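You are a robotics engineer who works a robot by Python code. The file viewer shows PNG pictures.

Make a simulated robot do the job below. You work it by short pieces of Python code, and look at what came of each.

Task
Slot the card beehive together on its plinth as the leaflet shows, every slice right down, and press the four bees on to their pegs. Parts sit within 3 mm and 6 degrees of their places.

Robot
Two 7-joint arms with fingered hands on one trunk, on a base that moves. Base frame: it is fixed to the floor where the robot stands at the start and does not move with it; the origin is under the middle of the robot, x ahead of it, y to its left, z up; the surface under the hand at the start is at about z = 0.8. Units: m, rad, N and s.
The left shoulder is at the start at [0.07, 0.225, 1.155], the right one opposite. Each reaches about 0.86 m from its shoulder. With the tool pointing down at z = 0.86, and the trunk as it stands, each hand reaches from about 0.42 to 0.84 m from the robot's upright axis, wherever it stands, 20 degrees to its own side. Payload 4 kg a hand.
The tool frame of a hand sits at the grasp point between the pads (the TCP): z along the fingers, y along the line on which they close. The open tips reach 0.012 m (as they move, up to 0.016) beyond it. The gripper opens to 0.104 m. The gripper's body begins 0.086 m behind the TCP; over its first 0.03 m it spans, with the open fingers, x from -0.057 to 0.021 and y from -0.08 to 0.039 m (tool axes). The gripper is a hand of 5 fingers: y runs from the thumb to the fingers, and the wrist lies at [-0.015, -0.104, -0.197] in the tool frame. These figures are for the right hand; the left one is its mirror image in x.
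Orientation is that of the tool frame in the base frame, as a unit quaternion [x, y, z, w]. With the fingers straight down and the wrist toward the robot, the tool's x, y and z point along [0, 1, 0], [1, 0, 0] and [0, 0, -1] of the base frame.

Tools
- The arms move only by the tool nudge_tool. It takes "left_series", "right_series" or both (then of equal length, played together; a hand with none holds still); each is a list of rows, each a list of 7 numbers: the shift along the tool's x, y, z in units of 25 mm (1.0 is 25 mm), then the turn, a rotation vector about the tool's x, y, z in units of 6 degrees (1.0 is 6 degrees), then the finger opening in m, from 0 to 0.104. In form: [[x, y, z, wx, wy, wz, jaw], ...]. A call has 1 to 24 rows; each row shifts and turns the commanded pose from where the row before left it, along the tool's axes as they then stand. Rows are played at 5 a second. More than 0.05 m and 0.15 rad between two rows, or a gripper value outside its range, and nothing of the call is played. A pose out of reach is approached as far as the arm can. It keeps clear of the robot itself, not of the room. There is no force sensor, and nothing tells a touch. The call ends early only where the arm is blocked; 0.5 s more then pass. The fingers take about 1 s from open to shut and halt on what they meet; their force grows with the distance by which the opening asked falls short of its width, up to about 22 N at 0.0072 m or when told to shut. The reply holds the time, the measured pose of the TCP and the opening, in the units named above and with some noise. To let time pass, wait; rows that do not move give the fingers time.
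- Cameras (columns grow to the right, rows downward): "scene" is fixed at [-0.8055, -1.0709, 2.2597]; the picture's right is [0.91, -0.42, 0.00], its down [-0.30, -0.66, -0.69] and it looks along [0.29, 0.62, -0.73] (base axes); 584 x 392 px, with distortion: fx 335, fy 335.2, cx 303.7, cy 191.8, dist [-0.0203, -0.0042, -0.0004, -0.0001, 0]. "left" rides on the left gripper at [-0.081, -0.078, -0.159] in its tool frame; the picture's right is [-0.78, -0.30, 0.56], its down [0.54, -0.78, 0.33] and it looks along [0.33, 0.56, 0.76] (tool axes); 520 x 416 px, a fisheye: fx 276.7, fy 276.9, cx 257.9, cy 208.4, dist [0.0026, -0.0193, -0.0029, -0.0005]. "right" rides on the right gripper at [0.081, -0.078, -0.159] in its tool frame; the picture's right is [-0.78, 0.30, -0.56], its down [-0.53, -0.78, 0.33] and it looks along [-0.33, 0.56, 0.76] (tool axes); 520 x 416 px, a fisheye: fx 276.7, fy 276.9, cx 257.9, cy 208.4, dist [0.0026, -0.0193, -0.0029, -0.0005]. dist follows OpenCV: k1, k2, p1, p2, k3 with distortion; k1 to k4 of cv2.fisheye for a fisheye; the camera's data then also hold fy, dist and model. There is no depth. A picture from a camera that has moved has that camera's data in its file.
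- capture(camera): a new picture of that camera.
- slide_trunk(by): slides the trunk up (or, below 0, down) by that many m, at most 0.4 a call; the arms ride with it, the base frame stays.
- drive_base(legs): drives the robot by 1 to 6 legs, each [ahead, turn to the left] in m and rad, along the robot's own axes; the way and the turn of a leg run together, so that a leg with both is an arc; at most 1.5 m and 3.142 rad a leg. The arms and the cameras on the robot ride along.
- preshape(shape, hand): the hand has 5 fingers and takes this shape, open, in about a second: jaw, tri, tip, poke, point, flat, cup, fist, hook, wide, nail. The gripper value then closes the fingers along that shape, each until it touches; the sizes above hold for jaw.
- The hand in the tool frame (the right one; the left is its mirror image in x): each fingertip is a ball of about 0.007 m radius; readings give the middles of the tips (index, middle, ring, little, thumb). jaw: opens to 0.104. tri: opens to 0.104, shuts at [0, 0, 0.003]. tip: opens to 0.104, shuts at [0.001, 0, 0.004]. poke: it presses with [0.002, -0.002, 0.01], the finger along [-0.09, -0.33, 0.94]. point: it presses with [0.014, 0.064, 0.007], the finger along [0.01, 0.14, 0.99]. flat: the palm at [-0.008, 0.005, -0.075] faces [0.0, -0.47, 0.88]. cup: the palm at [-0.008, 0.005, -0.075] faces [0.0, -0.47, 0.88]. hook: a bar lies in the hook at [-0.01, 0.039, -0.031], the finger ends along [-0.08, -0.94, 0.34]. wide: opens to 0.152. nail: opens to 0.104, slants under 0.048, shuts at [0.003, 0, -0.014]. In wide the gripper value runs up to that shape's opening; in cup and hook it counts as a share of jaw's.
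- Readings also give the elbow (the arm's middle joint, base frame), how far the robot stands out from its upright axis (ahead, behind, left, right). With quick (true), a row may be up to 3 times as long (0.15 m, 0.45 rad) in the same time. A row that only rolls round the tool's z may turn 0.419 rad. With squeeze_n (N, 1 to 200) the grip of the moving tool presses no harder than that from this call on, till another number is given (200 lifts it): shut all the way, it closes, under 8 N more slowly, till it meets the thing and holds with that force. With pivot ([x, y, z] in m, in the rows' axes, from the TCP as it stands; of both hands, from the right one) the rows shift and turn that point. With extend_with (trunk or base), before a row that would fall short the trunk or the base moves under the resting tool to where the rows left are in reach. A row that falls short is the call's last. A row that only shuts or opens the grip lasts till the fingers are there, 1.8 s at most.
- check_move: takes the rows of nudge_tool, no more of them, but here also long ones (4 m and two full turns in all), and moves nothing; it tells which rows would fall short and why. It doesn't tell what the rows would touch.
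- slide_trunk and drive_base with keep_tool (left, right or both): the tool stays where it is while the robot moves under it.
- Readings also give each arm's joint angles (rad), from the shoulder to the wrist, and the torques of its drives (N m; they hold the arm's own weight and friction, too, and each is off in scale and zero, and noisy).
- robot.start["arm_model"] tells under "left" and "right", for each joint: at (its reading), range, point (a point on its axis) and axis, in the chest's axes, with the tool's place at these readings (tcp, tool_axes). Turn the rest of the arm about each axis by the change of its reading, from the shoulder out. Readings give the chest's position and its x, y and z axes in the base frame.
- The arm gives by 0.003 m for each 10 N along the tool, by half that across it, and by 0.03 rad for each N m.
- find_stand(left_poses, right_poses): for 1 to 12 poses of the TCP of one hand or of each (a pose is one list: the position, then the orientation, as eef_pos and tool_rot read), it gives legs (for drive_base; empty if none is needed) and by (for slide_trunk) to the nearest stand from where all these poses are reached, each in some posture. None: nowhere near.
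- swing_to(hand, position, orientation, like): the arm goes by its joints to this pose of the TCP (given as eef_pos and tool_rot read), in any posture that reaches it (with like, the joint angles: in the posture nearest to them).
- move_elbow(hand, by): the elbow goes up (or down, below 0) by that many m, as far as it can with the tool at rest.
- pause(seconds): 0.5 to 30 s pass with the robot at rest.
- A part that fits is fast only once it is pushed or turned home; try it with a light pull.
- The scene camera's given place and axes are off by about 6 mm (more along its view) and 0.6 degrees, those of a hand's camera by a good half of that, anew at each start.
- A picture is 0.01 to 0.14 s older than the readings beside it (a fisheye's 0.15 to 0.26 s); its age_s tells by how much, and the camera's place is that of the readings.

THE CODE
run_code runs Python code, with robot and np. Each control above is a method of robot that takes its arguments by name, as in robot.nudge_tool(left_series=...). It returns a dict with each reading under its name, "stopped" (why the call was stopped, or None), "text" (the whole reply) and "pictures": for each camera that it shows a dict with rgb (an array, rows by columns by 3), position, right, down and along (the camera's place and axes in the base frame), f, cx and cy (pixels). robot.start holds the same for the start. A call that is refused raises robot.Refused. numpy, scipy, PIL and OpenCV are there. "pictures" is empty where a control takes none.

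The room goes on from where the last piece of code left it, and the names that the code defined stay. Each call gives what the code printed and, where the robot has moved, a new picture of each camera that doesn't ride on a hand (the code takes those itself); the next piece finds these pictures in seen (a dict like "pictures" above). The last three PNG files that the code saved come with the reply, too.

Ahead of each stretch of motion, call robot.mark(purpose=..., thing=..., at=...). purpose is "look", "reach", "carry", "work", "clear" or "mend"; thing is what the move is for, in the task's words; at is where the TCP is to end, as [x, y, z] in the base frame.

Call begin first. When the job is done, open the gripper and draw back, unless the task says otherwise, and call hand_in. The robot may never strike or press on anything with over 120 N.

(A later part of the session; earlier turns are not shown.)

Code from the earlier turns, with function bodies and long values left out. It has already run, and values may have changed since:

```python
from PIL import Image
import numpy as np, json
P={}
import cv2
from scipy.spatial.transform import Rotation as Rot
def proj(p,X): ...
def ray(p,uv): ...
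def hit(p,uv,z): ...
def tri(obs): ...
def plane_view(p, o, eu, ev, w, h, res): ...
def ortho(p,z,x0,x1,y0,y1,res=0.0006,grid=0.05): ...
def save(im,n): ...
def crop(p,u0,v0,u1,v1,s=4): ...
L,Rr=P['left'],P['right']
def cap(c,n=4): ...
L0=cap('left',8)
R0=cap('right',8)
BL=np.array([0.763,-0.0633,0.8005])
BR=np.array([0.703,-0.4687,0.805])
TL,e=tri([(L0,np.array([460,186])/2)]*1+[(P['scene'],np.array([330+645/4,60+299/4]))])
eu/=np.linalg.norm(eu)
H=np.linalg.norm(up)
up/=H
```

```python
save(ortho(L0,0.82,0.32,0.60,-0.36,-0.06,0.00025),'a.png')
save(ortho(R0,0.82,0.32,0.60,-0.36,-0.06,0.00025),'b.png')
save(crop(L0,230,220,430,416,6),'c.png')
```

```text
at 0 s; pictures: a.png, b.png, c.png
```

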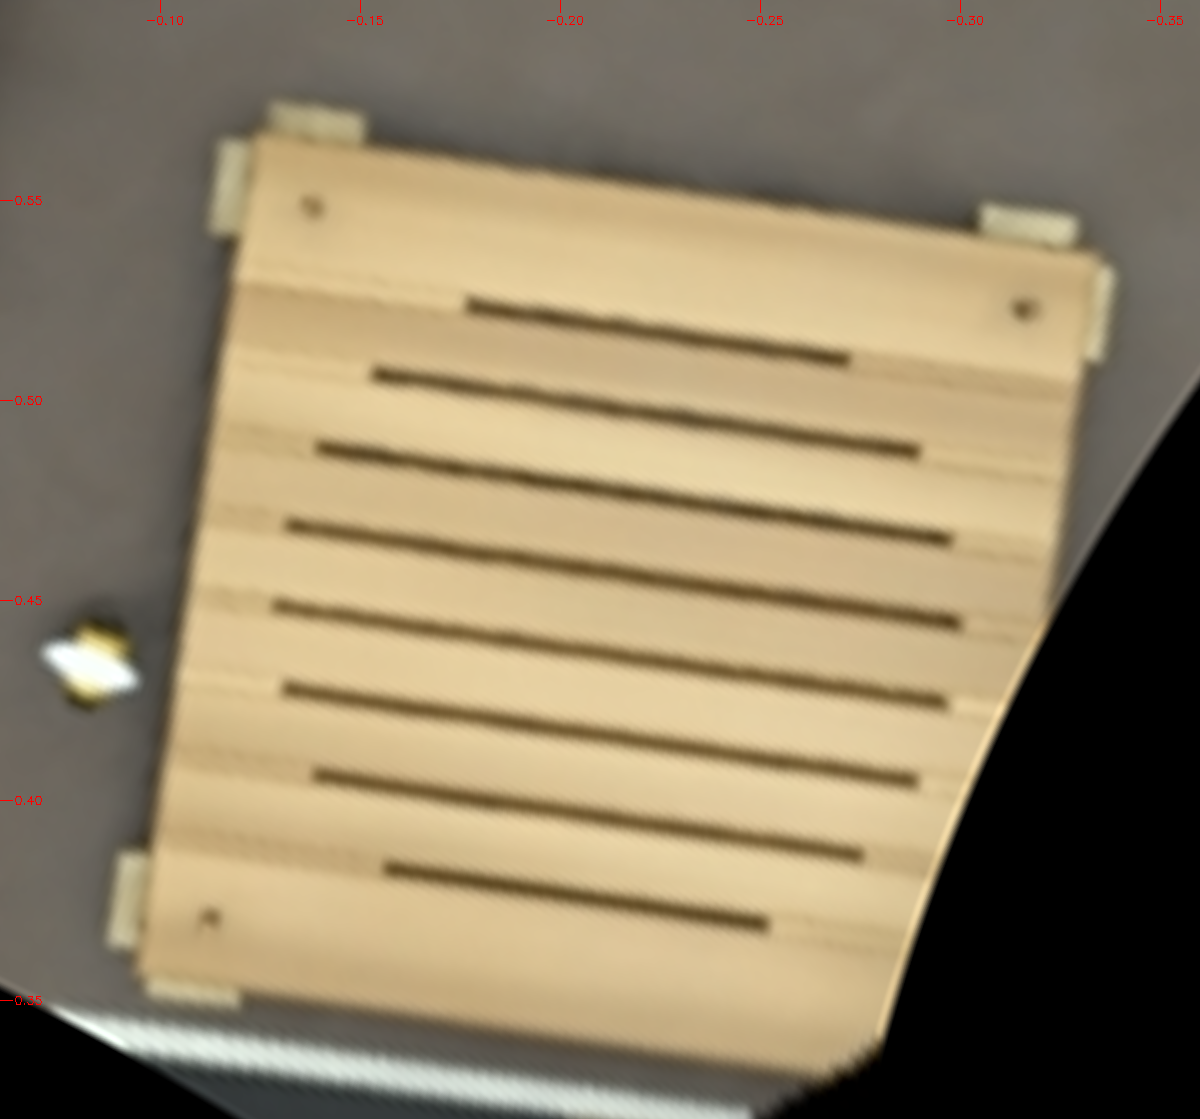

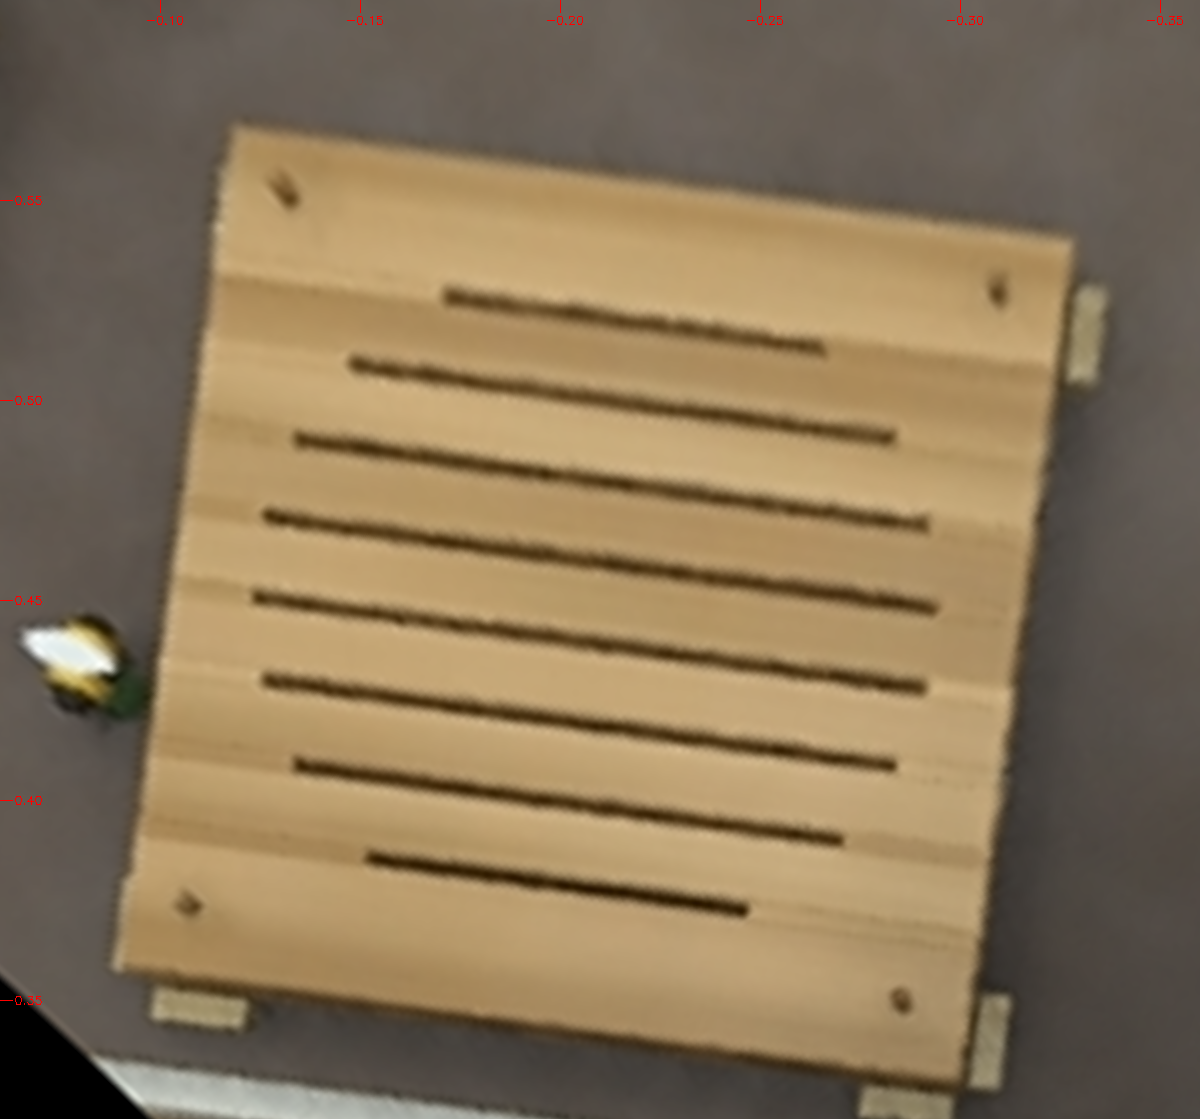

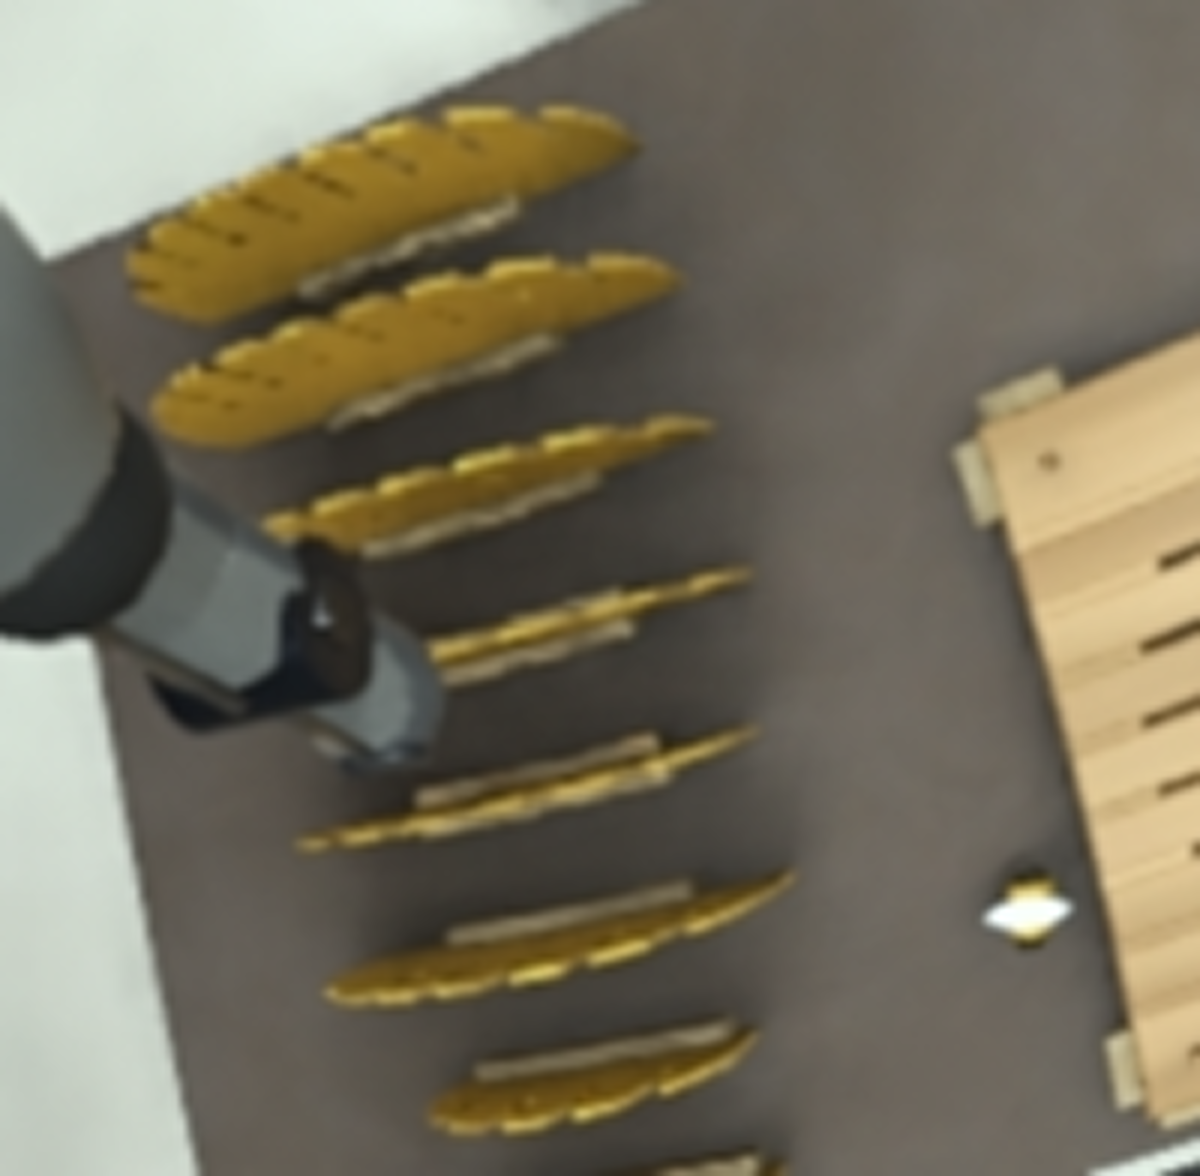

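```python
from scipy.ndimage import map_coordinates, gaussian_filter
from scipy.optimize import least_squares
def samp(p,X,ch=None):
    uv=proj(p,X); im=p.get('f32',p['rgb'].astype(np.float32))
    if ch is None:
        return np.stack([map_coordinates(im[...,c],[uv[...,1],uv[...,0]],order=3,mode='nearest',prefilter=True) for c in range(3)],-1)
    return map_coordinates(im[...,ch],[uv[...,1],uv[...,0]],order=3,mode='nearest')
def frame(yaw):
    return np.array([np.cos(yaw),np.sin(yaw),0]),np.array([-np.sin(yaw),np.cos(yaw),0])
EZ=np.array([0,0,1.])
HL=np.array([0.0475,0.068,0.079,0.084,0.084,0.079,0.068,0.0475])
def groove_obs(p,c,yaw,pitch=0.0196,ks=range(8),verbose=False):
    eu,ev=frame(yaw); out=[]
    for k in ks:
        u0=(k-3.5)*pitch
        us=np.arange(-0.007,0.00701,0.00025)
        cs=[];ws=[]
        for v0 in np.linspace(-HL[k]+0.012,HL[k]-0.012,5):
            vs=v0+np.linspace(-0.006,0.006,13)
            X=c+(u0+us)[:,None,None]*eu+vs[None,:,None]*ev
            g=samp(p,X,0).mean(1)
            bg=np.interp(us,[-0.006,0.006],[g[:8].mean(),g[-8:].mean()])
            d=1-g/bg; m=d.max()
            w=np.clip(d-0.35*m,0,None); uc=(w*us).sum()/w.sum()
            cs.append((v0,uc)); ws.append((d.sum()*0.00025,m))
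            out.append(('line',k,proj(p,c+(u0+uc)*eu+v0*ev)))
        cs=np.array(cs);pf=np.polyfit(cs[:,0],cs[:,1],1)
        ends=[]
        for s in (-1,1):
            vs=s*(HL[k]+np.arange(-0.012,0.01,0.00025)); uu=u0+np.polyval(pf,vs)
            f=lambda du: samp(p,c+(uu+du)[:,None]*eu+vs[:,None]*ev,0)
            d=1-(f(-0.0005)+f(0.0005))/(f(-0.006)+f(0.006))
            lev=(d[:16].mean()+d[-12:].mean())/2
            i=np.where(d>lev)[0].max(); 
            if i>=len(d)-1: ends.append(np.nan); continue
            t=(d[i]-lev)/(d[i]-d[i+1]); ve=vs[i]+t*(vs[i+1]-vs[i]); ends.append(ve)
            out.append(('end',k,s,proj(p,c+(u0+np.polyval(pf,ve))*eu+ve*ev)))
        if verbose: print(k,'u',round((u0+pf[1])*1e3,2),'slope',round(np.degrees(pf[0]),2),'ends',np.round(np.array(ends)*1e3,1),'mid',round(np.mean(ends)*1e3,2),'half',round((ends[1]-ends[0])*500,2),'w',np.round(np.mean(ws,0)*[1e3,1],2))
    return out
yaw=np.radians(-8.2)
cL=hit(L0,proj(L0,[0.4465,-0.2135,0.82]),0.826);cR=hit(R0,proj(R0,[0.4495,-0.2085,0.82]),0.826);print(cL,cR)
oL=groove_obs(L0,cL,yaw,verbose=True);oR=groove_obs(R0,cR,yaw,verbose=True)
eu,ev=frame(yaw)
# yellow rack: right-bottom corners
for a,b in [((230+636/6,220+148/6),(497/4,199/4)),((230+680/6,220+280/6),(433/4,232/4)),((230+713/6,220+425/6),(360/4,265/4)),((230+752/6,220+573/6),(288/4,305/4)),((230+760/6,220+732/6),(203/4,344/4)),((230+794/6,220+877/6),(126/4,396/4)),((230+758/6,220+1034/6),(30/4,435/4))]:
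    X,e=tri([(L0,np.array(a)-0.42),(R0,np.array(b)-0.37)]); print(X.round(4),((X-cL)@eu).round(4),((X-cL)@ev).round(4),e)
```

```text
[ 0.44733574 -0.21282027  0.826     ] [ 0.44651741 -0.21006909  0.826     ]
0 u -70.2 slope 0.25 ends [-48.6  47.3] mid -0.63 half 47.98 w [2.21 0.53]
1 u -49.99 slope 0.12 ends [-69.3  67.9] mid -0.71 half 68.62 w [2.17 0.5 ]
2 u -30.01 slope 0.13 ends [-80.2  78.6] mid -0.78 half 79.37 w [2.01 0.48]
3 u -9.99 slope 0.02 ends [-84.8  83.8] mid -0.47 half 84.29 w [1.85 0.45]
4 u 10.11 slope 0.1 ends [-85.2  83.6] mid -0.78 half 84.38 w [2.07 0.48]
5 u 30.08 slope 0.18 ends [-80.   78.6] mid -0.71 half 79.26 w [2.31 0.55]
6 u 50.29 slope 0.15 ends [-69.   67.8] mid -0.58 half 68.42 w [2.06 0.49]
7 u 70.16 slope -0.07 ends [-48.5  47.2] mid -0.66 half 47.83 w [2.18 0.51]
0 u -69.87 slope -0.43 ends [-48.3  46.6] mid -0.86 half 47.41 w [2.59 0.73]
1 u -49.8 slope -0.35 ends [-68.9  67.4] mid -0.72 half 68.13 w [2.3  0.65]
2 u -29.93 slope -0.35 ends [-79.3  78.2] mid -0.55 half 78.79 w [2.18 0.63]
3 u -10.02 slope -0.41 ends [-83.8  83.4] mid -0.22 half 83.61 w [2.   0.57]
4 u 9.96 slope -0.45 ends [-83.5  83.7] mid 0.1 half 83.58 w [2.04 0.57]
5 u 29.74 slope -0.3 ends [-78.6  78.8] mid 0.09 half 78.68 w [2.14 0.56]
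6 u 49.78 slope -0.4 ends [-67.7  68.1] mid 0.18 half 67.92 w [1.98 0.51]
7 u 69.58 slope -0.36 ends [-47.1  47.6] mid 0.26 half 47.31 w [2.01 0.49]
[ 0.6992 -0.0666  0.8046] 0.2285 0.1807 [array([-0.35,  0.54]), array([0.49, 0.12])]
[ 0.6538 -0.0599  0.8033] 0.1825 0.1808 [array([-0.55,  0.86]), array([0.8 , 0.18])]
[ 0.6076 -0.0499  0.804 ] 0.1353 0.1842 [array([-0.73,  1.11]), array([1.05, 0.23])]
[ 0.5609 -0.043   0.8061] 0.0882 0.1843 [array([-0.7 ,  1.01]), array([0.96, 0.23])]
[ 0.516  -0.0269  0.8058] 0.0414 0.1938 [array([-0.54,  0.71]), array([0.68, 0.2 ])]
[ 0.4704 -0.0203  0.8074] -0.0047 0.1939 [array([-0.57,  0.74]), array([0.72, 0.21])]
[0.4275 0.0073 0.8051] -0.051 0.2151 [array([-0.34,  0.38]), array([0.37, 0.16])]
at 0 s; pictures: none, as the robot has not moved
```

```python
C0=np.array([0.4468,-0.2118,0.826]); yaw=np.radians(-8.3); eu,ev=frame(yaw)
def face(p,u,vc,z0=0.79,z1=0.95,hw=0.11,res=0.0004):
    o=C0+u*eu+(vc+hw)*ev; o[2]=z1
    im=plane_view(p,o,-ev,-EZ,2*hw,z1-z0,res).copy()
    for z in np.arange(0.80,z1,0.02):
        j=int(round((z1-z)/res)); cv2.line(im,(0,j),(8,j),(255,0,0),1); cv2.putText(im,f'{z:.2f}',(10,j+4),0,0.35,(255,0,0),1)
    for dv in np.arange(-0.1,0.101,0.02):
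        i=int(round((hw-dv)/res)); cv2.line(im,(i,0),(i,8),(255,0,0),1); cv2.putText(im,f'{vc+dv:.2f}',(i-15,20),0,0.35,(255,0,0),1)
    return im
us=[0.2285,0.182,0.1355,0.089,0.0425,-0.004]
ims=[face(R0,u,0.263) for u in us]
save(np.vstack([np.hstack(ims[:2]),np.hstack(ims[2:4]),np.hstack(ims[4:])]),'a.png')
ims=[face(L0,u,0.263) for u in [0.2285,0.182,-0.004,-0.0505]]
save(np.vstack([np.hstack(ims[:2]),np.hstack(ims[2:4])]),'b.png')
save(crop(R0,180,140,380,380,5),'c.png')
```

```text
at 0 s; pictures: a.png, b.png, c.png
```

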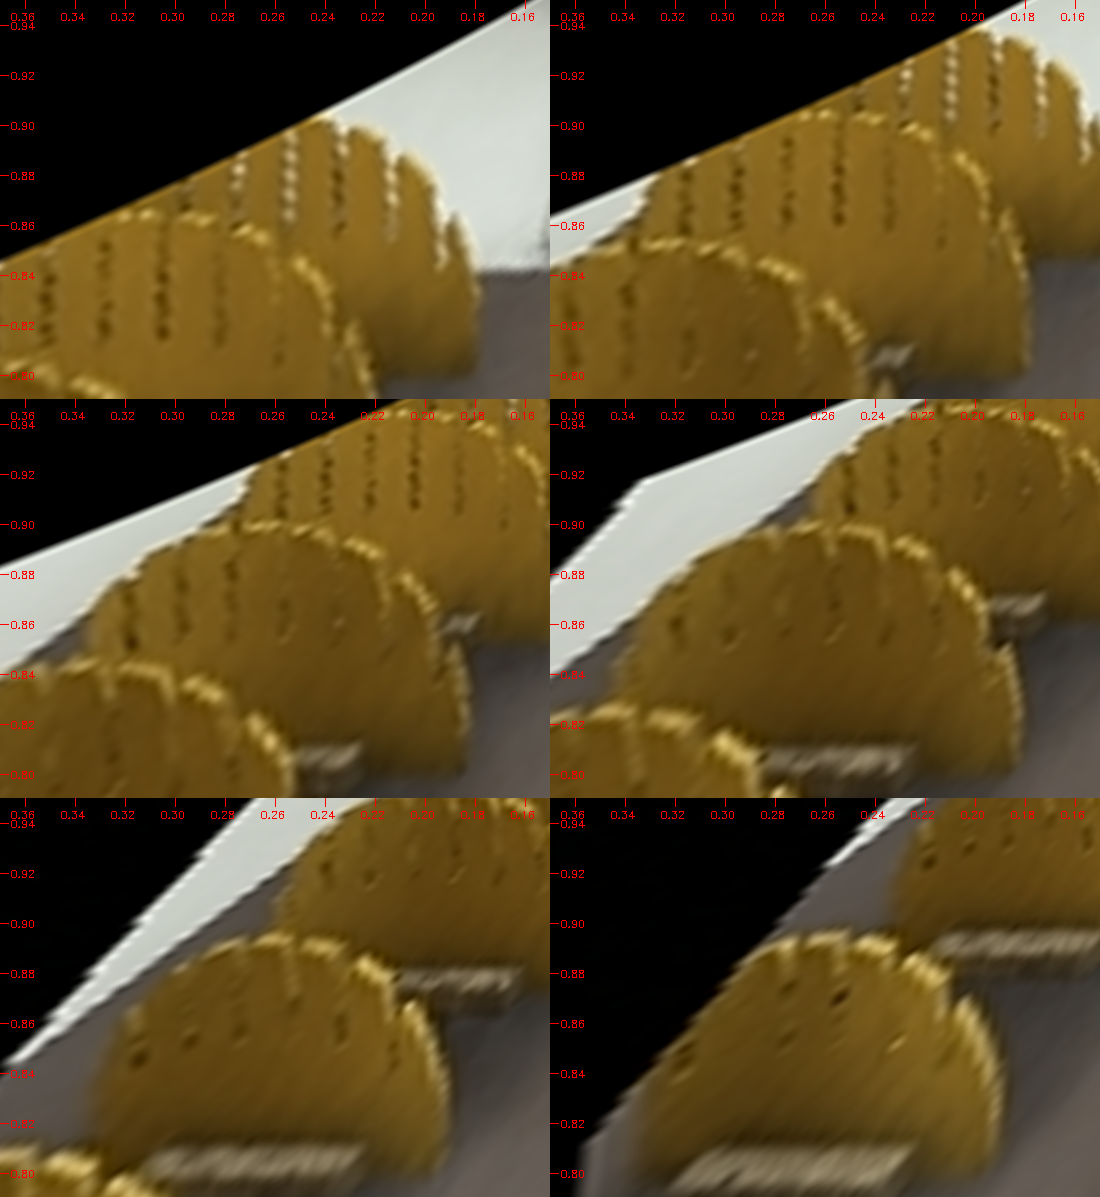

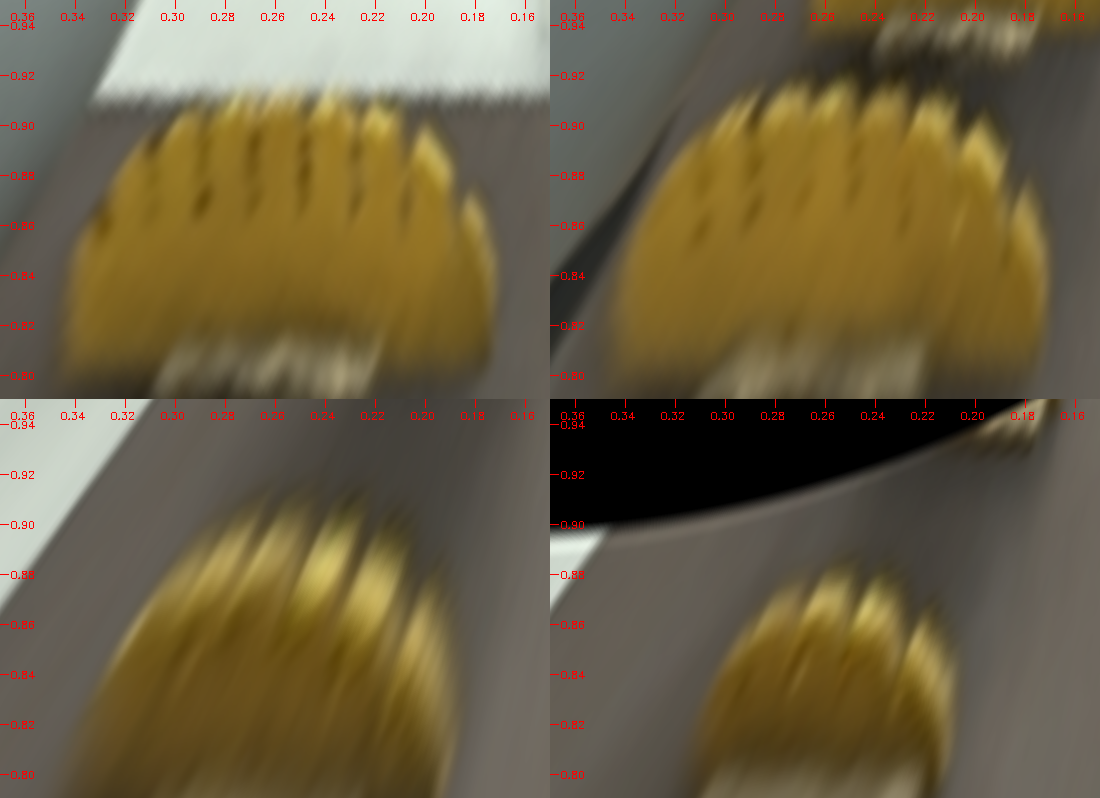

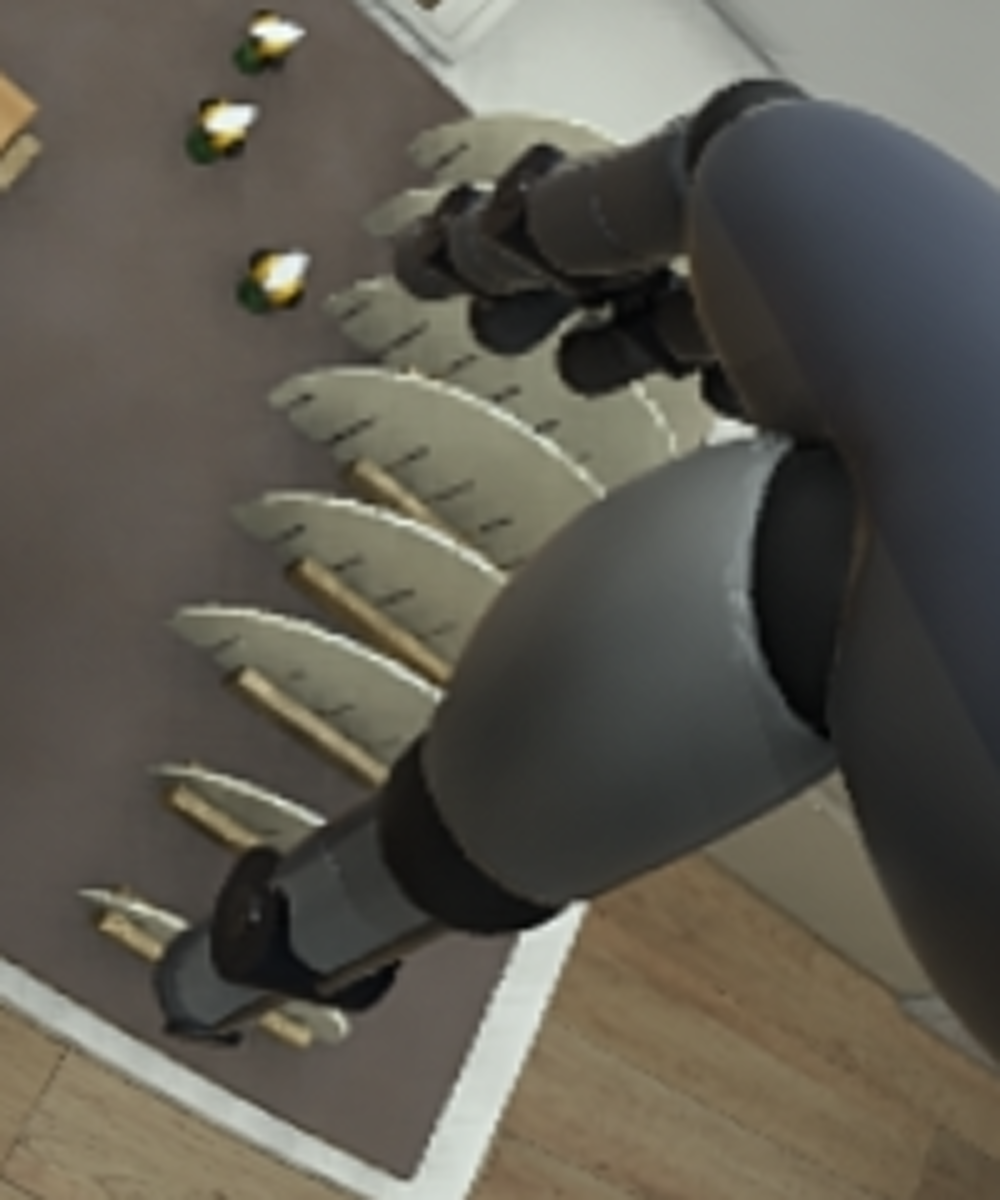

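```python
AM=robot.start['arm_model']
def fk(h,q,chest=np.array([0.0004,-0.0005,1.1545]),full=False):
    m=AM[h]; R=np.eye(3); t=np.zeros(3); pts=[];axs=[]
    for i in range(7):
        a=np.array(m['axis'][i]);a=a/np.linalg.norm(a); p=np.array(m['point'][i])
        pts.append(R@p+t+chest);axs.append(R@a)
        Ri=Rot.from_rotvec(a*(q[i]-m['at'][i])).as_matrix()
        t=R@(p-Ri@p)+t; R=R@Ri
    pos=R@np.array(m['tcp'])+t+chest; Rt=R@np.array(m['tool_axes']).T
    if full: return pos,Rt,np.array(pts),np.array(axs)
    return pos,Rt
def ik(h,pos,Rt,q0,chest=np.array([0.0004,-0.0005,1.1545]),wm=0.0):
    rg=np.array(AM[h]['range']); q0=np.clip(q0,rg[:,0]+1e-3,rg[:,1]-1e-3)
    def f(q):
        p,R=fk(h,q,chest)
        mg=np.minimum(q-rg[:,0],rg[:,1]-q)
        return np.r_[(p-pos)*100,Rot.from_matrix(R@Rt.T).as_rotvec()*30,(q-q0)*0.03,np.clip(0.3-mg,0,None)*0.3]
    s=least_squares(f,q0,bounds=(rg[:,0],rg[:,1]),max_nfev=100)
    q=s.x; mg=np.minimum(q-rg[:,0],rg[:,1]-q)
    return q,np.linalg.norm(s.fun[:3])/100,np.linalg.norm(s.fun[3:6])/30,mg.min(),mg.argmin()
def Rdown(a):
    # tool y along heading a (rad), z down
    y=np.array([np.cos(a),np.sin(a),0]); z=-EZ; return np.stack([np.cross(y,z),y,z],1)
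def W(u,v,z): 
    X=C0+u*eu+v*ev; X=X.copy(); X[2]=z; return X
q0={'left':np.array(robot.start['left_joint angles']),'right':np.array(robot.start['right_joint angles'])}
for dz in (0,0.1,0.2):
  ch=np.array([0.0004,-0.0005,1.1545+dz]); print('trunk',dz)
  for h in ('left','right'):
    for nm,pos,a in [('Yfar',W(0.2285,0.263,0.89),0),('Ynear',W(-0.097,0.263,0.865),0),('Ynear up',W(-0.097,0.263,0.96),0),('P near',W(-0.07,0,0.87),0),('P far',W(0.07,0,0.87),0),('P up',W(0,0,1.0),0),('Pale far',W(0.235,-0.32,0.88),0),('Pale near',W(-0.09,-0.32,0.85),0),('Pale near up',W(-0.09,-0.32,0.98),0),('PX',W(0,0.07,0.88),1),('PX2',W(0,-0.07,0.88),1),('PXup',W(0,0,1.0),1)]:
        if h=='left' and nm.startswith('Pale'): continue
        aa=yaw+a*np.pi/2*(1 if h=='right' else -1)
        q,ep,er,mg,j=ik(h,pos,Rdown(aa),q0[h],ch)
        print(' ',h,nm,pos.round(2),'err',round(ep*1e3,1),round(er,3),'margin',round(mg,2),j,q.round(2),'elbow',fk(h,q,ch,True)[2][3].round(2))
```

```text
-0.68  1.06  0.31 -1.33  0.46] elbow [0.36 0.21 1.  ]
  left Ynear [0.39 0.06 0.86] err 0.0 0.0 margin 0.12 3 [ 0.99  0.61 -1.4   2.4   0.46 -1.74  1.42] elbow [0.31 0.4  1.  ]
  left Ynear up [0.39 0.06 0.96] err 0.0 0.0 margin 0.06 3 [ 1.46  0.6  -1.46  2.45  0.9  -1.73  1.61] elbow [0.35 0.39 1.13]
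  left P near [ 0.38 -0.2   0.87] err 0.0 0.0 margin 0.15 1 [ 1.25 -0.25 -1.63  1.69  0.63 -1.75  1.71] elbow [0.37 0.12 1.05]
  left P far [ 0.52 -0.22  0.87] err 0.0 0.0 margin 0.12 1 [ 1.23 -0.28 -1.46  1.22  0.56 -1.48  1.33] elbow [0.36 0.11 1.05]
  left P up [ 0.45 -0.21  1.  ] err 0.0 0.0 margin 0.15 1 [ 1.56 -0.25 -1.43  1.51  0.9  -1.71  1.53] elbow [0.38 0.12 1.15]
  left PX [ 0.46 -0.14  0.88] err 0.0 0.0 margin 0.3 1 [ 0.8  -0.1  -0.77  1.48  0.98 -1.6  -0.65] elbow [0.32 0.18 0.94]
  left PX2 [ 0.44 -0.28  0.88] err 0.0 0.0 margin 0.12 1 [ 1.24 -0.28 -1.37  1.07  1.43 -1.07 -0.48] elbow [0.37 0.11 1.06]
  left PXup [ 0.45 -0.21  1.  ] err 0.0 0.0 margin 0.25 1 [ 1.29 -0.15 -1.06  1.33  1.38 -1.41 -0.38] elbow [0.38 0.16 1.07]
  right Yfar [0.71 0.02 0.89] err 0.0 0.0 margin 0.28 1 [ 1.1  -0.12 -0.77  0.92  0.17 -1.4   0.82] elbow [ 0.37 -0.17  1.02]
  right Ynear [0.39 0.06 0.86] err 0.0 0.0 margin 0.07 5 [ 0.17 -0.31 -0.88  2.04 -0.66 -1.93  0.67] elbow [ 0.13 -0.11  0.85]
  right Ynear up [0.39 0.06 0.96] err 105.7 0.239 margin 0.0 0 [-1.15  2.57  1.29  2.39  1.15 -1.29  2.01] elbow [ 0.33 -0.39  1.27]
  right P near [ 0.38 -0.2   0.87] err 12.5 0.02 margin 0.0 3 [ 1.18  1.07 -1.57  2.51  0.55 -1.56  1.62] elbow [ 0.23 -0.5   1.09]
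  right P far [ 0.52 -0.22  0.87] err 0.0 0.0 margin 0.29 5 [ 0.43  0.54 -0.41  2.11  0.32 -1.71  0.7 ] elbow [ 0.21 -0.39  0.9 ]
  right P up [ 0.45 -0.21  1.  ] err 0.0 0.0 margin 0.13 3 [-0.86  2.16  0.94  2.38  1.16 -1.25  1.6 ] elbow [ 0.23 -0.49  1.28]
  right Pale far [ 0.63 -0.56  0.88] err 0.0 0.0 margin 0.73 5 [ 0.76  0.74 -0.01  1.05  0.69 -1.27 -0.21] elbow [ 0.25 -0.45  0.99]
  right Pale near [ 0.31 -0.52  0.85] err 0.0 0.0 margin 0.35 3 [-0.56  0.58  0.93  2.16  0.99 -1.39 -0.13] elbow [-0.06 -0.42  0.92]
  right Pale near up [ 0.31 -0.52  0.98] err 0.0 0.0 margin 0.29 3 [-0.46  0.83  1.16  2.22  1.2  -1.71  0.05] elbow [-0.02 -0.48  0.96]
  right PX [ 0.46 -0.14  0.88] err 0.0 0.0 margin 0.39 5 [ 0.55  0.59 -0.43  1.94  1.29 -1.62 -0.64] elbow [ 0.23 -0.4   0.93]
  right PX2 [ 0.44 -0.28  0.88] err 0.0 0.0 margin 0.29 5 [ 0.34  0.79 -0.08  1.89  1.48 -1.71 -0.92] elbow [ 0.17 -0.46  0.94]
  right PXup [ 0.45 -0.21  1.  ] err 0.0 0.0 margin 0.28 5 [ 0.79  0.82 -0.36  1.96  1.65 -1.73 -0.54] elbow [ 0.25 -0.46  1.01]
trunk 0.1
  left Yfar [0.71 0.02 0.89] err 0.0 0.0 margin 0.38 1 [ 0.93 -0.02 -0.73  0.91  0.27 -1.1   0.48] elbow [0.34 0.2  1.07]
  left Ynear [0.39 0.06 0.86] err 0.0 0.0 margin 0.29 3 [ 0.37  0.53 -1.07  2.23  0.03 -1.56  1.03] elbow [0.19 0.38 0.98]
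  left Ynear up [0.39 0.06 0.96] err 0.0 0.0 margin 0.12 3 [ 0.9   0.59 -1.33  2.39  0.41 -1.76  1.36] elbow [0.3  0.39 1.08]
  left P near [ 0.38 -0.2   0.87] err 0.0 0.0 margin 0.19 1 [ 0.76 -0.21 -1.51  1.55  0.11 -1.69  1.42] elbow [0.29 0.14 1.03]
  left P far [ 0.52 -0.22  0.87] err 0.0 0.0 margin 0.1 1 [ 1.01 -0.3  -1.48  1.06  0.36 -1.32  1.31] elbow [0.33 0.11 1.09]
  left P up [ 0.45 -0.21  1.  ] err 0.0 0.0 margin 0.15 1 [ 1.23 -0.25 -1.45  1.51  0.57 -1.7   1.46] elbow [0.37 0.12 1.15]
  left PX [ 0.46 -0.14  0.88] err 0.0 0.0 margin 0.32 1 [ 0.67 -0.08 -0.82  1.35  0.91 -1.42 -0.82] elbow [0.28 0.18 1.01]
  left PX2 [ 0.44 -0.28  0.88] err 0.0 0.0 margin 0.08 1 [ 1.05 -0.32 -1.4   0.9   1.35 -0.97 -0.64] elbow [0.34 0.1  1.11]
  left PXup [ 0.45 -0.21  1.  ] err 0.0 0.0 margin 0.26 1 [ 1.07 -0.14 -1.09  1.32  1.21 -1.33 -0.48] elbow [0.36 0.16 1.11]
  right Yfar [0.71 0.02 0.89] err 0.0 0.0 margin 0.28 1 [ 1.04 -0.12 -0.94  0.75  0.22 -1.16  0.93] elbow [ 0.36 -0.17  1.1 ]
  right Ynear [0.39 0.06 0.86] err 0.0 0.0 margin 0.28 5 [ 0.14 -0.11 -0.96  1.89 -0.53 -1.73  0.94] elbow [ 0.13 -0.17  0.93]
  right Ynear up [0.39 0.06 0.96] err 0.0 0.0 margin 0.08 5 [ 0.17 -0.3  -0.88  2.03 -0.65 -1.92  0.68] elbow [ 0.13 -0.11  0.95]
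  right P near [ 0.38 -0.2   0.87] err 0.0 0.0 margin 0.14 3 [-0.18  0.49 -0.37  2.38 -0.04 -1.5   0.72] elbow [ 0.04 -0.37  0.96]
  right P far [ 0.52 -0.22  0.87] err 0.0 0.0 margin 0.55 3 [ 0.19  0.39 -0.32  1.97  0.12 -1.45  0.56] elbow [ 0.15 -0.35  0.96]
  right P up [ 0.45 -0.21  1.  ] err 0.0 0.0 margin 0.14 3 [ 0.6   0.86 -0.7   2.37  0.54 -1.76  1.11] elbow [ 0.21 -0.47  1.08]
  right Pale far [ 0.63 -0.56  0.88] err 0.0 0.0 margin 0.85 3 [ 0.67  0.66  0.03  0.89  0.67 -1.05 -0.31] elbow [ 0.25 -0.43  1.06]
  right Pale near [ 0.31 -0.52  0.85] err 0.0 0.0 margin 0.52 3 [-0.58  0.48  0.75  1.99  0.88 -1.12 -0.26] elbow [-0.07 -0.39  1.01]
  right Pale near up [ 0.31 -0.52  0.98] err 0.0 0.0 margin 0.32 3 [-0.53  0.62  0.99  2.19  1.02 -1.48 -0.1 ] elbow [-0.05 -0.43  1.02]
  right PX [ 0.46 -0.14  0.88] err 0.0 0.0 margin 0.64 5 [ 0.43  0.63 -0.56  1.82  1.24 -1.36 -0.8 ] elbow [ 0.2  -0.41  1.01]
  right PX2 [ 0.44 -0.28  0.88] err 0.0 0.0 margin 0.35 5 [ 0.18  0.63 -0.03  1.76  1.28 -1.66 -1.15] elbow [ 0.14 -0.42  0.99]
  right PXup [ 0.45 -0.21  1.  ] err 0.0 0.0 margin 0.29 5 [ 0.48  0.69 -0.23  1.95  1.41 -1.71 -0.73] elbow [ 0.21 -0.43  1.03]
trunk 0.2
  left Yfar [0.71 0.02 0.89] err 0.0 0.0 margin 0.29 1 [ 0.93 -0.11 -0.81  0.53  0.28 -0.76  0.49] elbow [0.34 0.18 1.17]
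  left Ynear [0.39 0.06 0.86] err 0.0 0.0 margin 0.54 3 [ 0.29  0.53 -1.16  1.97 -0.1  -1.27  1.12] elbow [0.16 0.38 1.07]
  left Ynear up [0.39 0.06 0.96] err 0.0 0.0 margin 0.3 3 [ 0.37  0.53 -1.08  2.22  0.03 -1.55  1.04] elbow [0.18 0.38 1.08]
  left P near [ 0.38 -0.2   0.87] err 0.0 0.0 margin 0.19 1 [ 0.58 -0.21 -1.53  1.31 -0.06 -1.43  1.42] elbow [0.25 0.14 1.09]
  left P far [ 0.52 -0.22  0.87] err 0.0 0.0 margin 0.0 1 [ 0.84 -0.4  -1.5   0.73  0.21 -1.06  1.3 ] elbow [0.29 0.08 1.16]
  left P up [ 0.45 -0.21  1.  ] err 0.0 0.0 margin 0.16 1 [ 0.96 -0.24 -1.48  1.4   0.3  -1.57  1.39] elbow [0.33 0.13 1.18]
  left PX [ 0.46 -0.14  0.88] err 0.0 0.0 margin 0.3 1 [ 0.6  -0.1  -0.85  1.1   0.91 -1.21 -1.02] elbow [0.26 0.18 1.09]
  left PX2 [ 0.44 -0.28  0.88] err 5.8 0.011 margin 0.0 1 [ 0.96 -0.4  -1.57  0.6   1.56 -0.77 -0.91] elbow [0.31 0.08 1.18]
  left PXup [ 0.45 -0.21  1.  ] err 0.0 0.0 margin 0.26 1 [ 0.91 -0.14 -1.14  1.21  1.13 -1.2  -0.63] elbow [0.33 0.16 1.16]
  right Yfar [0.71 0.02 0.89] err 3.0 0.005 margin 0.07 1 [ 1.07 -0.33 -1.09  0.13  0.3  -0.71  0.97] elbow [ 0.34 -0.1   1.22]
  right Ynear [0.39 0.06 0.86] err 0.0 0.0 margin 0.34 1 [ 0.07 -0.06 -0.95  1.66 -0.55 -1.44  1.08] elbow [ 0.1  -0.19  1.03]
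  right Ynear up [0.39 0.06 0.96] err 0.0 0.0 margin 0.25 5 [ 0.21 -0.05 -1.03  1.88 -0.45 -1.76  1.04] elbow [ 0.15 -0.19  1.04]
  right P near [ 0.38 -0.2   0.87] err 0.0 0.0 margin 0.41 3 [-0.33  0.31 -0.29  2.11 -0.17 -1.14  0.61] elbow [-0.01 -0.32  1.05]
  right P far [ 0.52 -0.22  0.87] err 0.0 0.0 margin 0.69 1 [ 0.08  0.28 -0.28  1.73 -0.   -1.15  0.5 ] elbow [ 0.11 -0.31  1.04]
  right P up [ 0.45 -0.21  1.  ] err 0.0 0.0 margin 0.27 3 [ 0.12  0.57 -0.42  2.25  0.15 -1.58  0.77] elbow [ 0.12 -0.4   1.08]
  right Pale far [ 0.63 -0.56  0.88] err 0.0 0.0 margin 0.43 3 [ 0.76  0.56  0.08  0.46  0.69 -0.76 -0.58] elbow [ 0.28 -0.4   1.17]
  right Pale near [ 0.31 -0.52  0.85] err 0.0 0.0 margin 0.57 0 [-0.58  0.5   0.54  1.74  0.87 -0.8  -0.32] elbow [-0.07 -0.39  1.11]
  right Pale near up [ 0.31 -0.52  0.98] err 0.0 0.0 margin 0.46 3 [-0.58  0.5   0.8   2.05  0.91 -1.2  -0.22] elbow [-0.07 -0.4   1.11]
  right PX [ 0.46 -0.14  0.88] err 0.0 0.0 margin 0.64 5 [ 0.25  0.4  -0.38  1.59  1.03 -1.37 -1.1 ] elbow [ 0.16 -0.35  1.06]
  right PX2 [ 0.44 -0.28  0.88] err 0.0 0.0 margin 0.51 5 [ 0.13  0.54 -0.08  1.54  1.18 -1.5  -1.37] elbow [ 0.13 -0.39  1.08]
  right PXup [ 0.45 -0.21  1.  ] err 0.0 0.0 margin 0.38 5 [ 0.28  0.57 -0.18  1.85  1.22 -1.63 -0.96] elbow [ 0.17 -0.4   1.09]
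at 0 s; pictures: none, as the robot has not moved
```

```python
from scipy.spatial.transform import Slerp
S={'r':robot.start}
CMD={h:[np.array(robot.start[h+'_eef_pos']),Rot.from_quat(robot.start[h+'_tool_rot']).as_matrix(),0.104] for h in ('left','right')}
def meas(h,r=None):
    r=r or S['r']; return np.array(r[h+'_eef_pos']),Rot.from_quat(r[h+'_tool_rot']).as_matrix()
def rv(R): return Rot.from_matrix(R).as_rotvec()
def ex(w): return Rot.from_rotvec(w).as_matrix()
def to_rows(start,poses):
    p,R=start[0],start[1]; rows=[]
    for (p2,R2,g) in poses:
        rows.append([float(x) for x in np.r_[R.T@(p2-p)/0.025, rv(R.T@R2)/np.radians(6), g]]); p,R=p2,R2
    return rows
def path(start,vias,step=0.035,astep=0.11,n=None,rnd=0.03,ease=True):
    # smooth path through vias [(p,R,gap)], corners rounded
    K=[start]+list(vias)
    d=[max(np.linalg.norm(K[i+1][0]-K[i][0]),np.linalg.norm(rv(K[i][1].T@K[i+1][1]))*step/astep,1e-5) for i in range(len(K)-1)]
    s=np.r_[0,np.cumsum(d)]; Lt=s[-1]
    Ps=np.array([k[0] for k in K]); G=np.array([k[2] for k in K]); sl=Slerp(s,Rot.from_matrix([k[1] for k in K]))
    if n is None: n=max(2,int(np.ceil(Lt/step))+(2 if ease else 0))
    w=np.ones(n)
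    if ease and n>=6: w[0]=0.35;w[1]=0.75;w[-2]=0.65;w[-1]=0.25
    elif ease and n>=3: w[0]=0.6;w[-1]=0.4
    t=np.cumsum(w)/w.sum()*Lt; out=[]
    for ti in t:
        ti=min(ti,Lt); r=min(rnd,ti,Lt-ti); tt=np.clip(ti+np.linspace(-r,r,11),0,Lt)
        p=np.array([np.interp(tt,s,Ps[:,i]).mean() for i in range(3)])
        out.append((p,sl(tt).mean().as_matrix(),float(np.interp(ti,s,G))))
    out[-1]=(np.array(K[-1][0]),np.array(K[-1][1]),float(K[-1][2]))
    return out
LOG=[]
def uvz(X): return np.array([(X-C0)@eu,(X-C0)@ev,X[2]])
def status(h):
    r=S['r'];p,R=meas(h)
    print(h,'t',r['time_s'],'uvz',(uvz(p)*1e3).round(1),'err mm',((p-CMD[h][0])*1e3).round(1),'deg',np.degrees(rv(R@CMD[h][1].T)).round(2),'gap',r[h+'_finger_gap'],'q',np.round(r[h+'_joint angles'],2),'chest z',r['chest position'][2])
def play(left=None,right=None,check=False,quiet=False,**kw):
    n=max(len(left or []),len(right or []))
    ps={h:(list(x)+[x[-1]]*(n-len(x))) for h,x in (('left',left),('right',right)) if x}
    if check:
        r=robot.check_move(**{h+'_series':to_rows(CMD[h],ps[h]) for h in ps}); print(r['text']); return r
    for i in range(0,n,24):
        a={h+'_series':to_rows(CMD[h],ps[h][i:i+24]) for h in ps}
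        r=robot.nudge_tool(**a,**kw); S['r']=r
        for h in ps: CMD[h]=list(ps[h][i:i+24][-1])
        LOG.append((r,{h:list(CMD[h]) for h in CMD}))
        if r['stopped']: print('STOPPED',r['stopped'],r['text']); break
    if not quiet:
        for h in ps: status(h)
    return r
RL=Rdown(yaw)
RO=Rdown(yaw+np.pi/2)@ex([np.radians(-20),0,0]); print(RO[:,2]@ev)
pl=path(CMD['left'],[(W(0.2285,0.260,0.96),RL,0.035)],n=18)
pr=path(CMD['right'],[(W(0.081,-0.17,0.91),RO,0.03)],n=18)
play(pl,pr,check=True)
for ch in (0,0.1):
    c=np.array([0.0004,-0.0005,1.1545+ch]);print(ik('right',pr[-1][0],pr[-1][1],q0['right'],c))
r=play([(W(0.2285,0.260,0.89),RL,0.035),(W(0.2285,0.260,0.96),RL,0.035),(W(0.01,0,0.96),RL,0.0),(W(0.01,0,0.91),RL,0.0),(W(-0.07,0,0.87),RL,0.0),(W(0.07,0,0.87),RL,0.0),(W(0.07,0,0.97),RL,0.0),(W(-0.097,0.26,0.95),RL,0.0),(W(-0.097,0.26,0.86),RL,0.0)],check=True)
```

```text
0.34202014332566866
every row is in reach
left fingertips at the last pose, as now bent (base frame): [[0.766, 0.0, 0.958], [0.769, 0.016, 0.957], [0.773, 0.033, 0.961], [0.772, 0.048, 0.98], [0.651, 0.022, 0.96]]
right fingertips at the last pose, as now bent (base frame): [[0.505, -0.336, 0.926], [0.522, -0.337, 0.926], [0.538, -0.341, 0.929], [0.552, -0.352, 0.947], [0.495, -0.446, 0.887]]
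(array([ 0.58103841,  0.92051054, -0.15434829,  1.22657627,  1.88672449,
       -1.73913544, -1.38536422]), np.float64(2.076460801703627e-06), np.float64(7.36009089431562e-06), np.float64(0.2679945610433119), np.int64(5))
(array([ 0.49437076,  0.77372944, -0.08039454,  1.06055441,  1.70819828,
       -1.73150004, -1.60084161]), np.float64(2.1811123194796786e-06), np.float64(7.248920088758755e-06), np.float64(0.275629960811586), np.int64(5))
every row is in reach
left fingertips at the last pose, as now bent (base frame): [[0.443, 0.046, 0.858], [0.447, 0.063, 0.857], [0.45, 0.08, 0.861], [0.45, 0.095, 0.88], [0.329, 0.069, 0.86]]
at 0 s; pictures: scene
```

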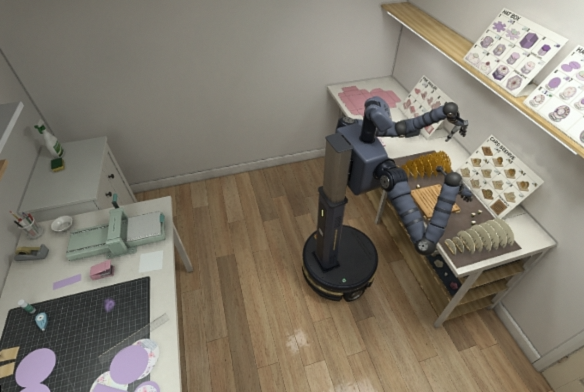

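```python
robot.mark(purpose='reach',thing='largest yellow slice',at=W(0.2285,0.260,0.893).tolist())
r=robot.preshape(shape='tri',hand='left'); S['r']=r; print(r['text'])
pl=path(CMD['left'],[(W(0.2285,0.260,0.96),RL,0.035)],n=18)
pr=path(CMD['right'],[(W(0.081,-0.25,1.0),Rdown(yaw+np.radians(65))@ex([np.radians(-10),0,0]),0.05),(W(0.081,-0.17,0.91),RO,0.03)],n=18)
midl=pl[8];midr=pr[8]
r=play(path(CMD['left'],[midl],n=10),path(CMD['right'],[midr],n=10))
print(r['text'])
VIEWS=[]
def look(c,n=3,tag=''):
    p=cap(c,n); p['cam']=c; p['tag']=tag; p['read']=S['r']; p['cmd']=list(CMD[c]) if c in CMD else None; VIEWS.append(p); return p
L0.update(cam='left',tag='start',read=robot.start);R0.update(cam='right',tag='start',read=robot.start);VIEWS+= [L0,R0]
L1=look('left');R1=look('right')
def big(p,s=2): return cv2.resize(p['rgb'],None,fx=s,fy=s,interpolation=cv2.INTER_CUBIC)
save(big(L1),'a.png');save(big(R1),'b.png')
def mount(p):
    e,R=meas(p['cam'],p['read']); M=np.stack([p['right'],p['down'],p['along']],1)
    return R.T@(p['position']-e),R.T@M
for p in VIEWS: print(p['cam'],(mount(p)[0]*1e3).round(2),np.degrees(rv(mount(p)[1])).round(3))
```

```text
time_s: 0.9
left_eef_pos: [0.5924, -0.0796, 1.1399]
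left_tool_rot: [0.707, 0.707, 0.0, 0.001]
left_finger_gap: 0.1023
left_shape: tri
left_fingertips: [[-0.0078, 0.0579, 0.0036], [0.0086, 0.0589, 0.004], [0.0245, -0.008, -0.0503], [0.0358, -0.0101, -0.0559], [0.0004, -0.0588, 0.0029]]
left_joint angles: [1.403, -0.257, -0.63, 1.267, 0.286, -2.009, 0.754]
left_joint torques: [17.1, -0.31, 3.12, 3.1, -0.63, 0.81, -0.03]
left_elbow: [0.3838, 0.1319, 1.1181]
right_eef_pos: [0.3358, -0.3932, 1.0537]
right_tool_rot: [0.707, 0.707, 0.0, 0.0]
right_finger_gap: 0.1039
right_shape: jaw
right_fingertips: [[0.0063, 0.0583, 0.0033], [-0.011, 0.0592, 0.0039], [-0.0278, 0.0591, 0.0002], [-0.0431, 0.0567, -0.0188], [0.001, -0.0591, 0.0018]]
right_joint angles: [-0.141, 1.094, 0.909, 2.426, 1.396, -1.859, 0.469]
right_joint torques: [3.93, 11.58, 3.9, -0.7, -0.33, 0.79, 0.03]
right_elbow: [0.0629, -0.5239, 1.0169]
trunk travel left (down, up): [-0.65, 0.29]
robot x, y, heading: [0.0007, -0.0025, 0.0]
stands out: [0.668, 0.27, 0.308, 0.6]
chest position: [0.0003, -0.0005, 1.1545]
chest axes: [[1.0, 0.0, -0.0001], [0.0, 1.0, 0.0002], [0.0001, -0.0002, 1.0]]
left t 3.4 uvz [ 176.8  207.7 1050.4] err mm [-0.5  1.2  1.6] deg [0.29 0.11 0.48] gap 0.0666 q [ 1.4   0.04 -0.97  1.26  0.65 -1.66  0.84] chest z 1.153
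right t 3.4 uvz [  39.7 -236.8 1013.3] err mm [ 0.9 -1.  -0.5] deg [0.06 0.2  0.15] gap 0.0614 q [ 0.05  1.22  0.43  1.74  1.76 -1.46 -0.61] chest z 1.153
time_s: 3.4
left_eef_pos: [0.6517, -0.0318, 1.0504]
left_tool_rot: [0.73, 0.684, 0.001, -0.002]
left_finger_gap: 0.0666
left_shape: tri
left_fingertips: [[-0.0088, 0.041, 0.0042], [0.0088, 0.0404, 0.0043], [0.0245, -0.008, -0.0548], [0.0362, -0.0077, -0.0621], [0.0001, -0.0407, 0.0032]]
left_joint angles: [1.4, 0.045, -0.974, 1.258, 0.654, -1.66, 0.838]
left_joint torques: [18.33, 0.03, 5.24, 2.69, -0.8, 0.72, 0.01]
left_elbow: [0.3986, 0.2208, 1.1071]
right_eef_pos: [0.4519, -0.4519, 1.0133]
right_tool_rot: [0.404, 0.912, 0.063, 0.017]
right_finger_gap: 0.0614
right_shape: jaw
right_fingertips: [[0.0066, 0.0373, 0.0034], [-0.0116, 0.0383, 0.0043], [-0.0271, 0.0386, 0.0003], [-0.0426, 0.0421, -0.011], [0.0009, -0.0374, 0.0037]]
right_joint angles: [0.049, 1.222, 0.428, 1.738, 1.756, -1.463, -0.606]
right_joint torques: [7.23, 14.45, 6.28, 1.47, 0.58, 0.83, 0.12]
right_elbow: [0.095, -0.5383, 1.0484]
left joints allow a turn about the tool's z of: [1.571, -1.047]
right joints allow a turn about the tool's z of: [3.84, -1.222]
trunk travel left (down, up): [-0.65, 0.29]
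robot x, y, heading: [0.0007, -0.0025, 0.0]
stands out: [0.723, 0.27, 0.308, 0.612]
chest position: [-0.0002, 0.0001, 1.153]
chest axes: [[1.0, 0.0, 0.0], [0.0, 1.0, 0.0003], [0.0, -0.0003, 1.0]]
left [ -81.12  -78.88 -158.3 ] [ -38.784  -38.29  -143.624]
right [  80.2  -78.7 -156.9] [-38.532  38.53  143.572]
left [ -81.33  -78.88 -157.22] [ -38.64   -38.414 -143.519]
right [  81.86  -79.21 -158.42] [-38.612  38.437 143.733]
at 3 s; pictures: scene, a.png, b.png
```

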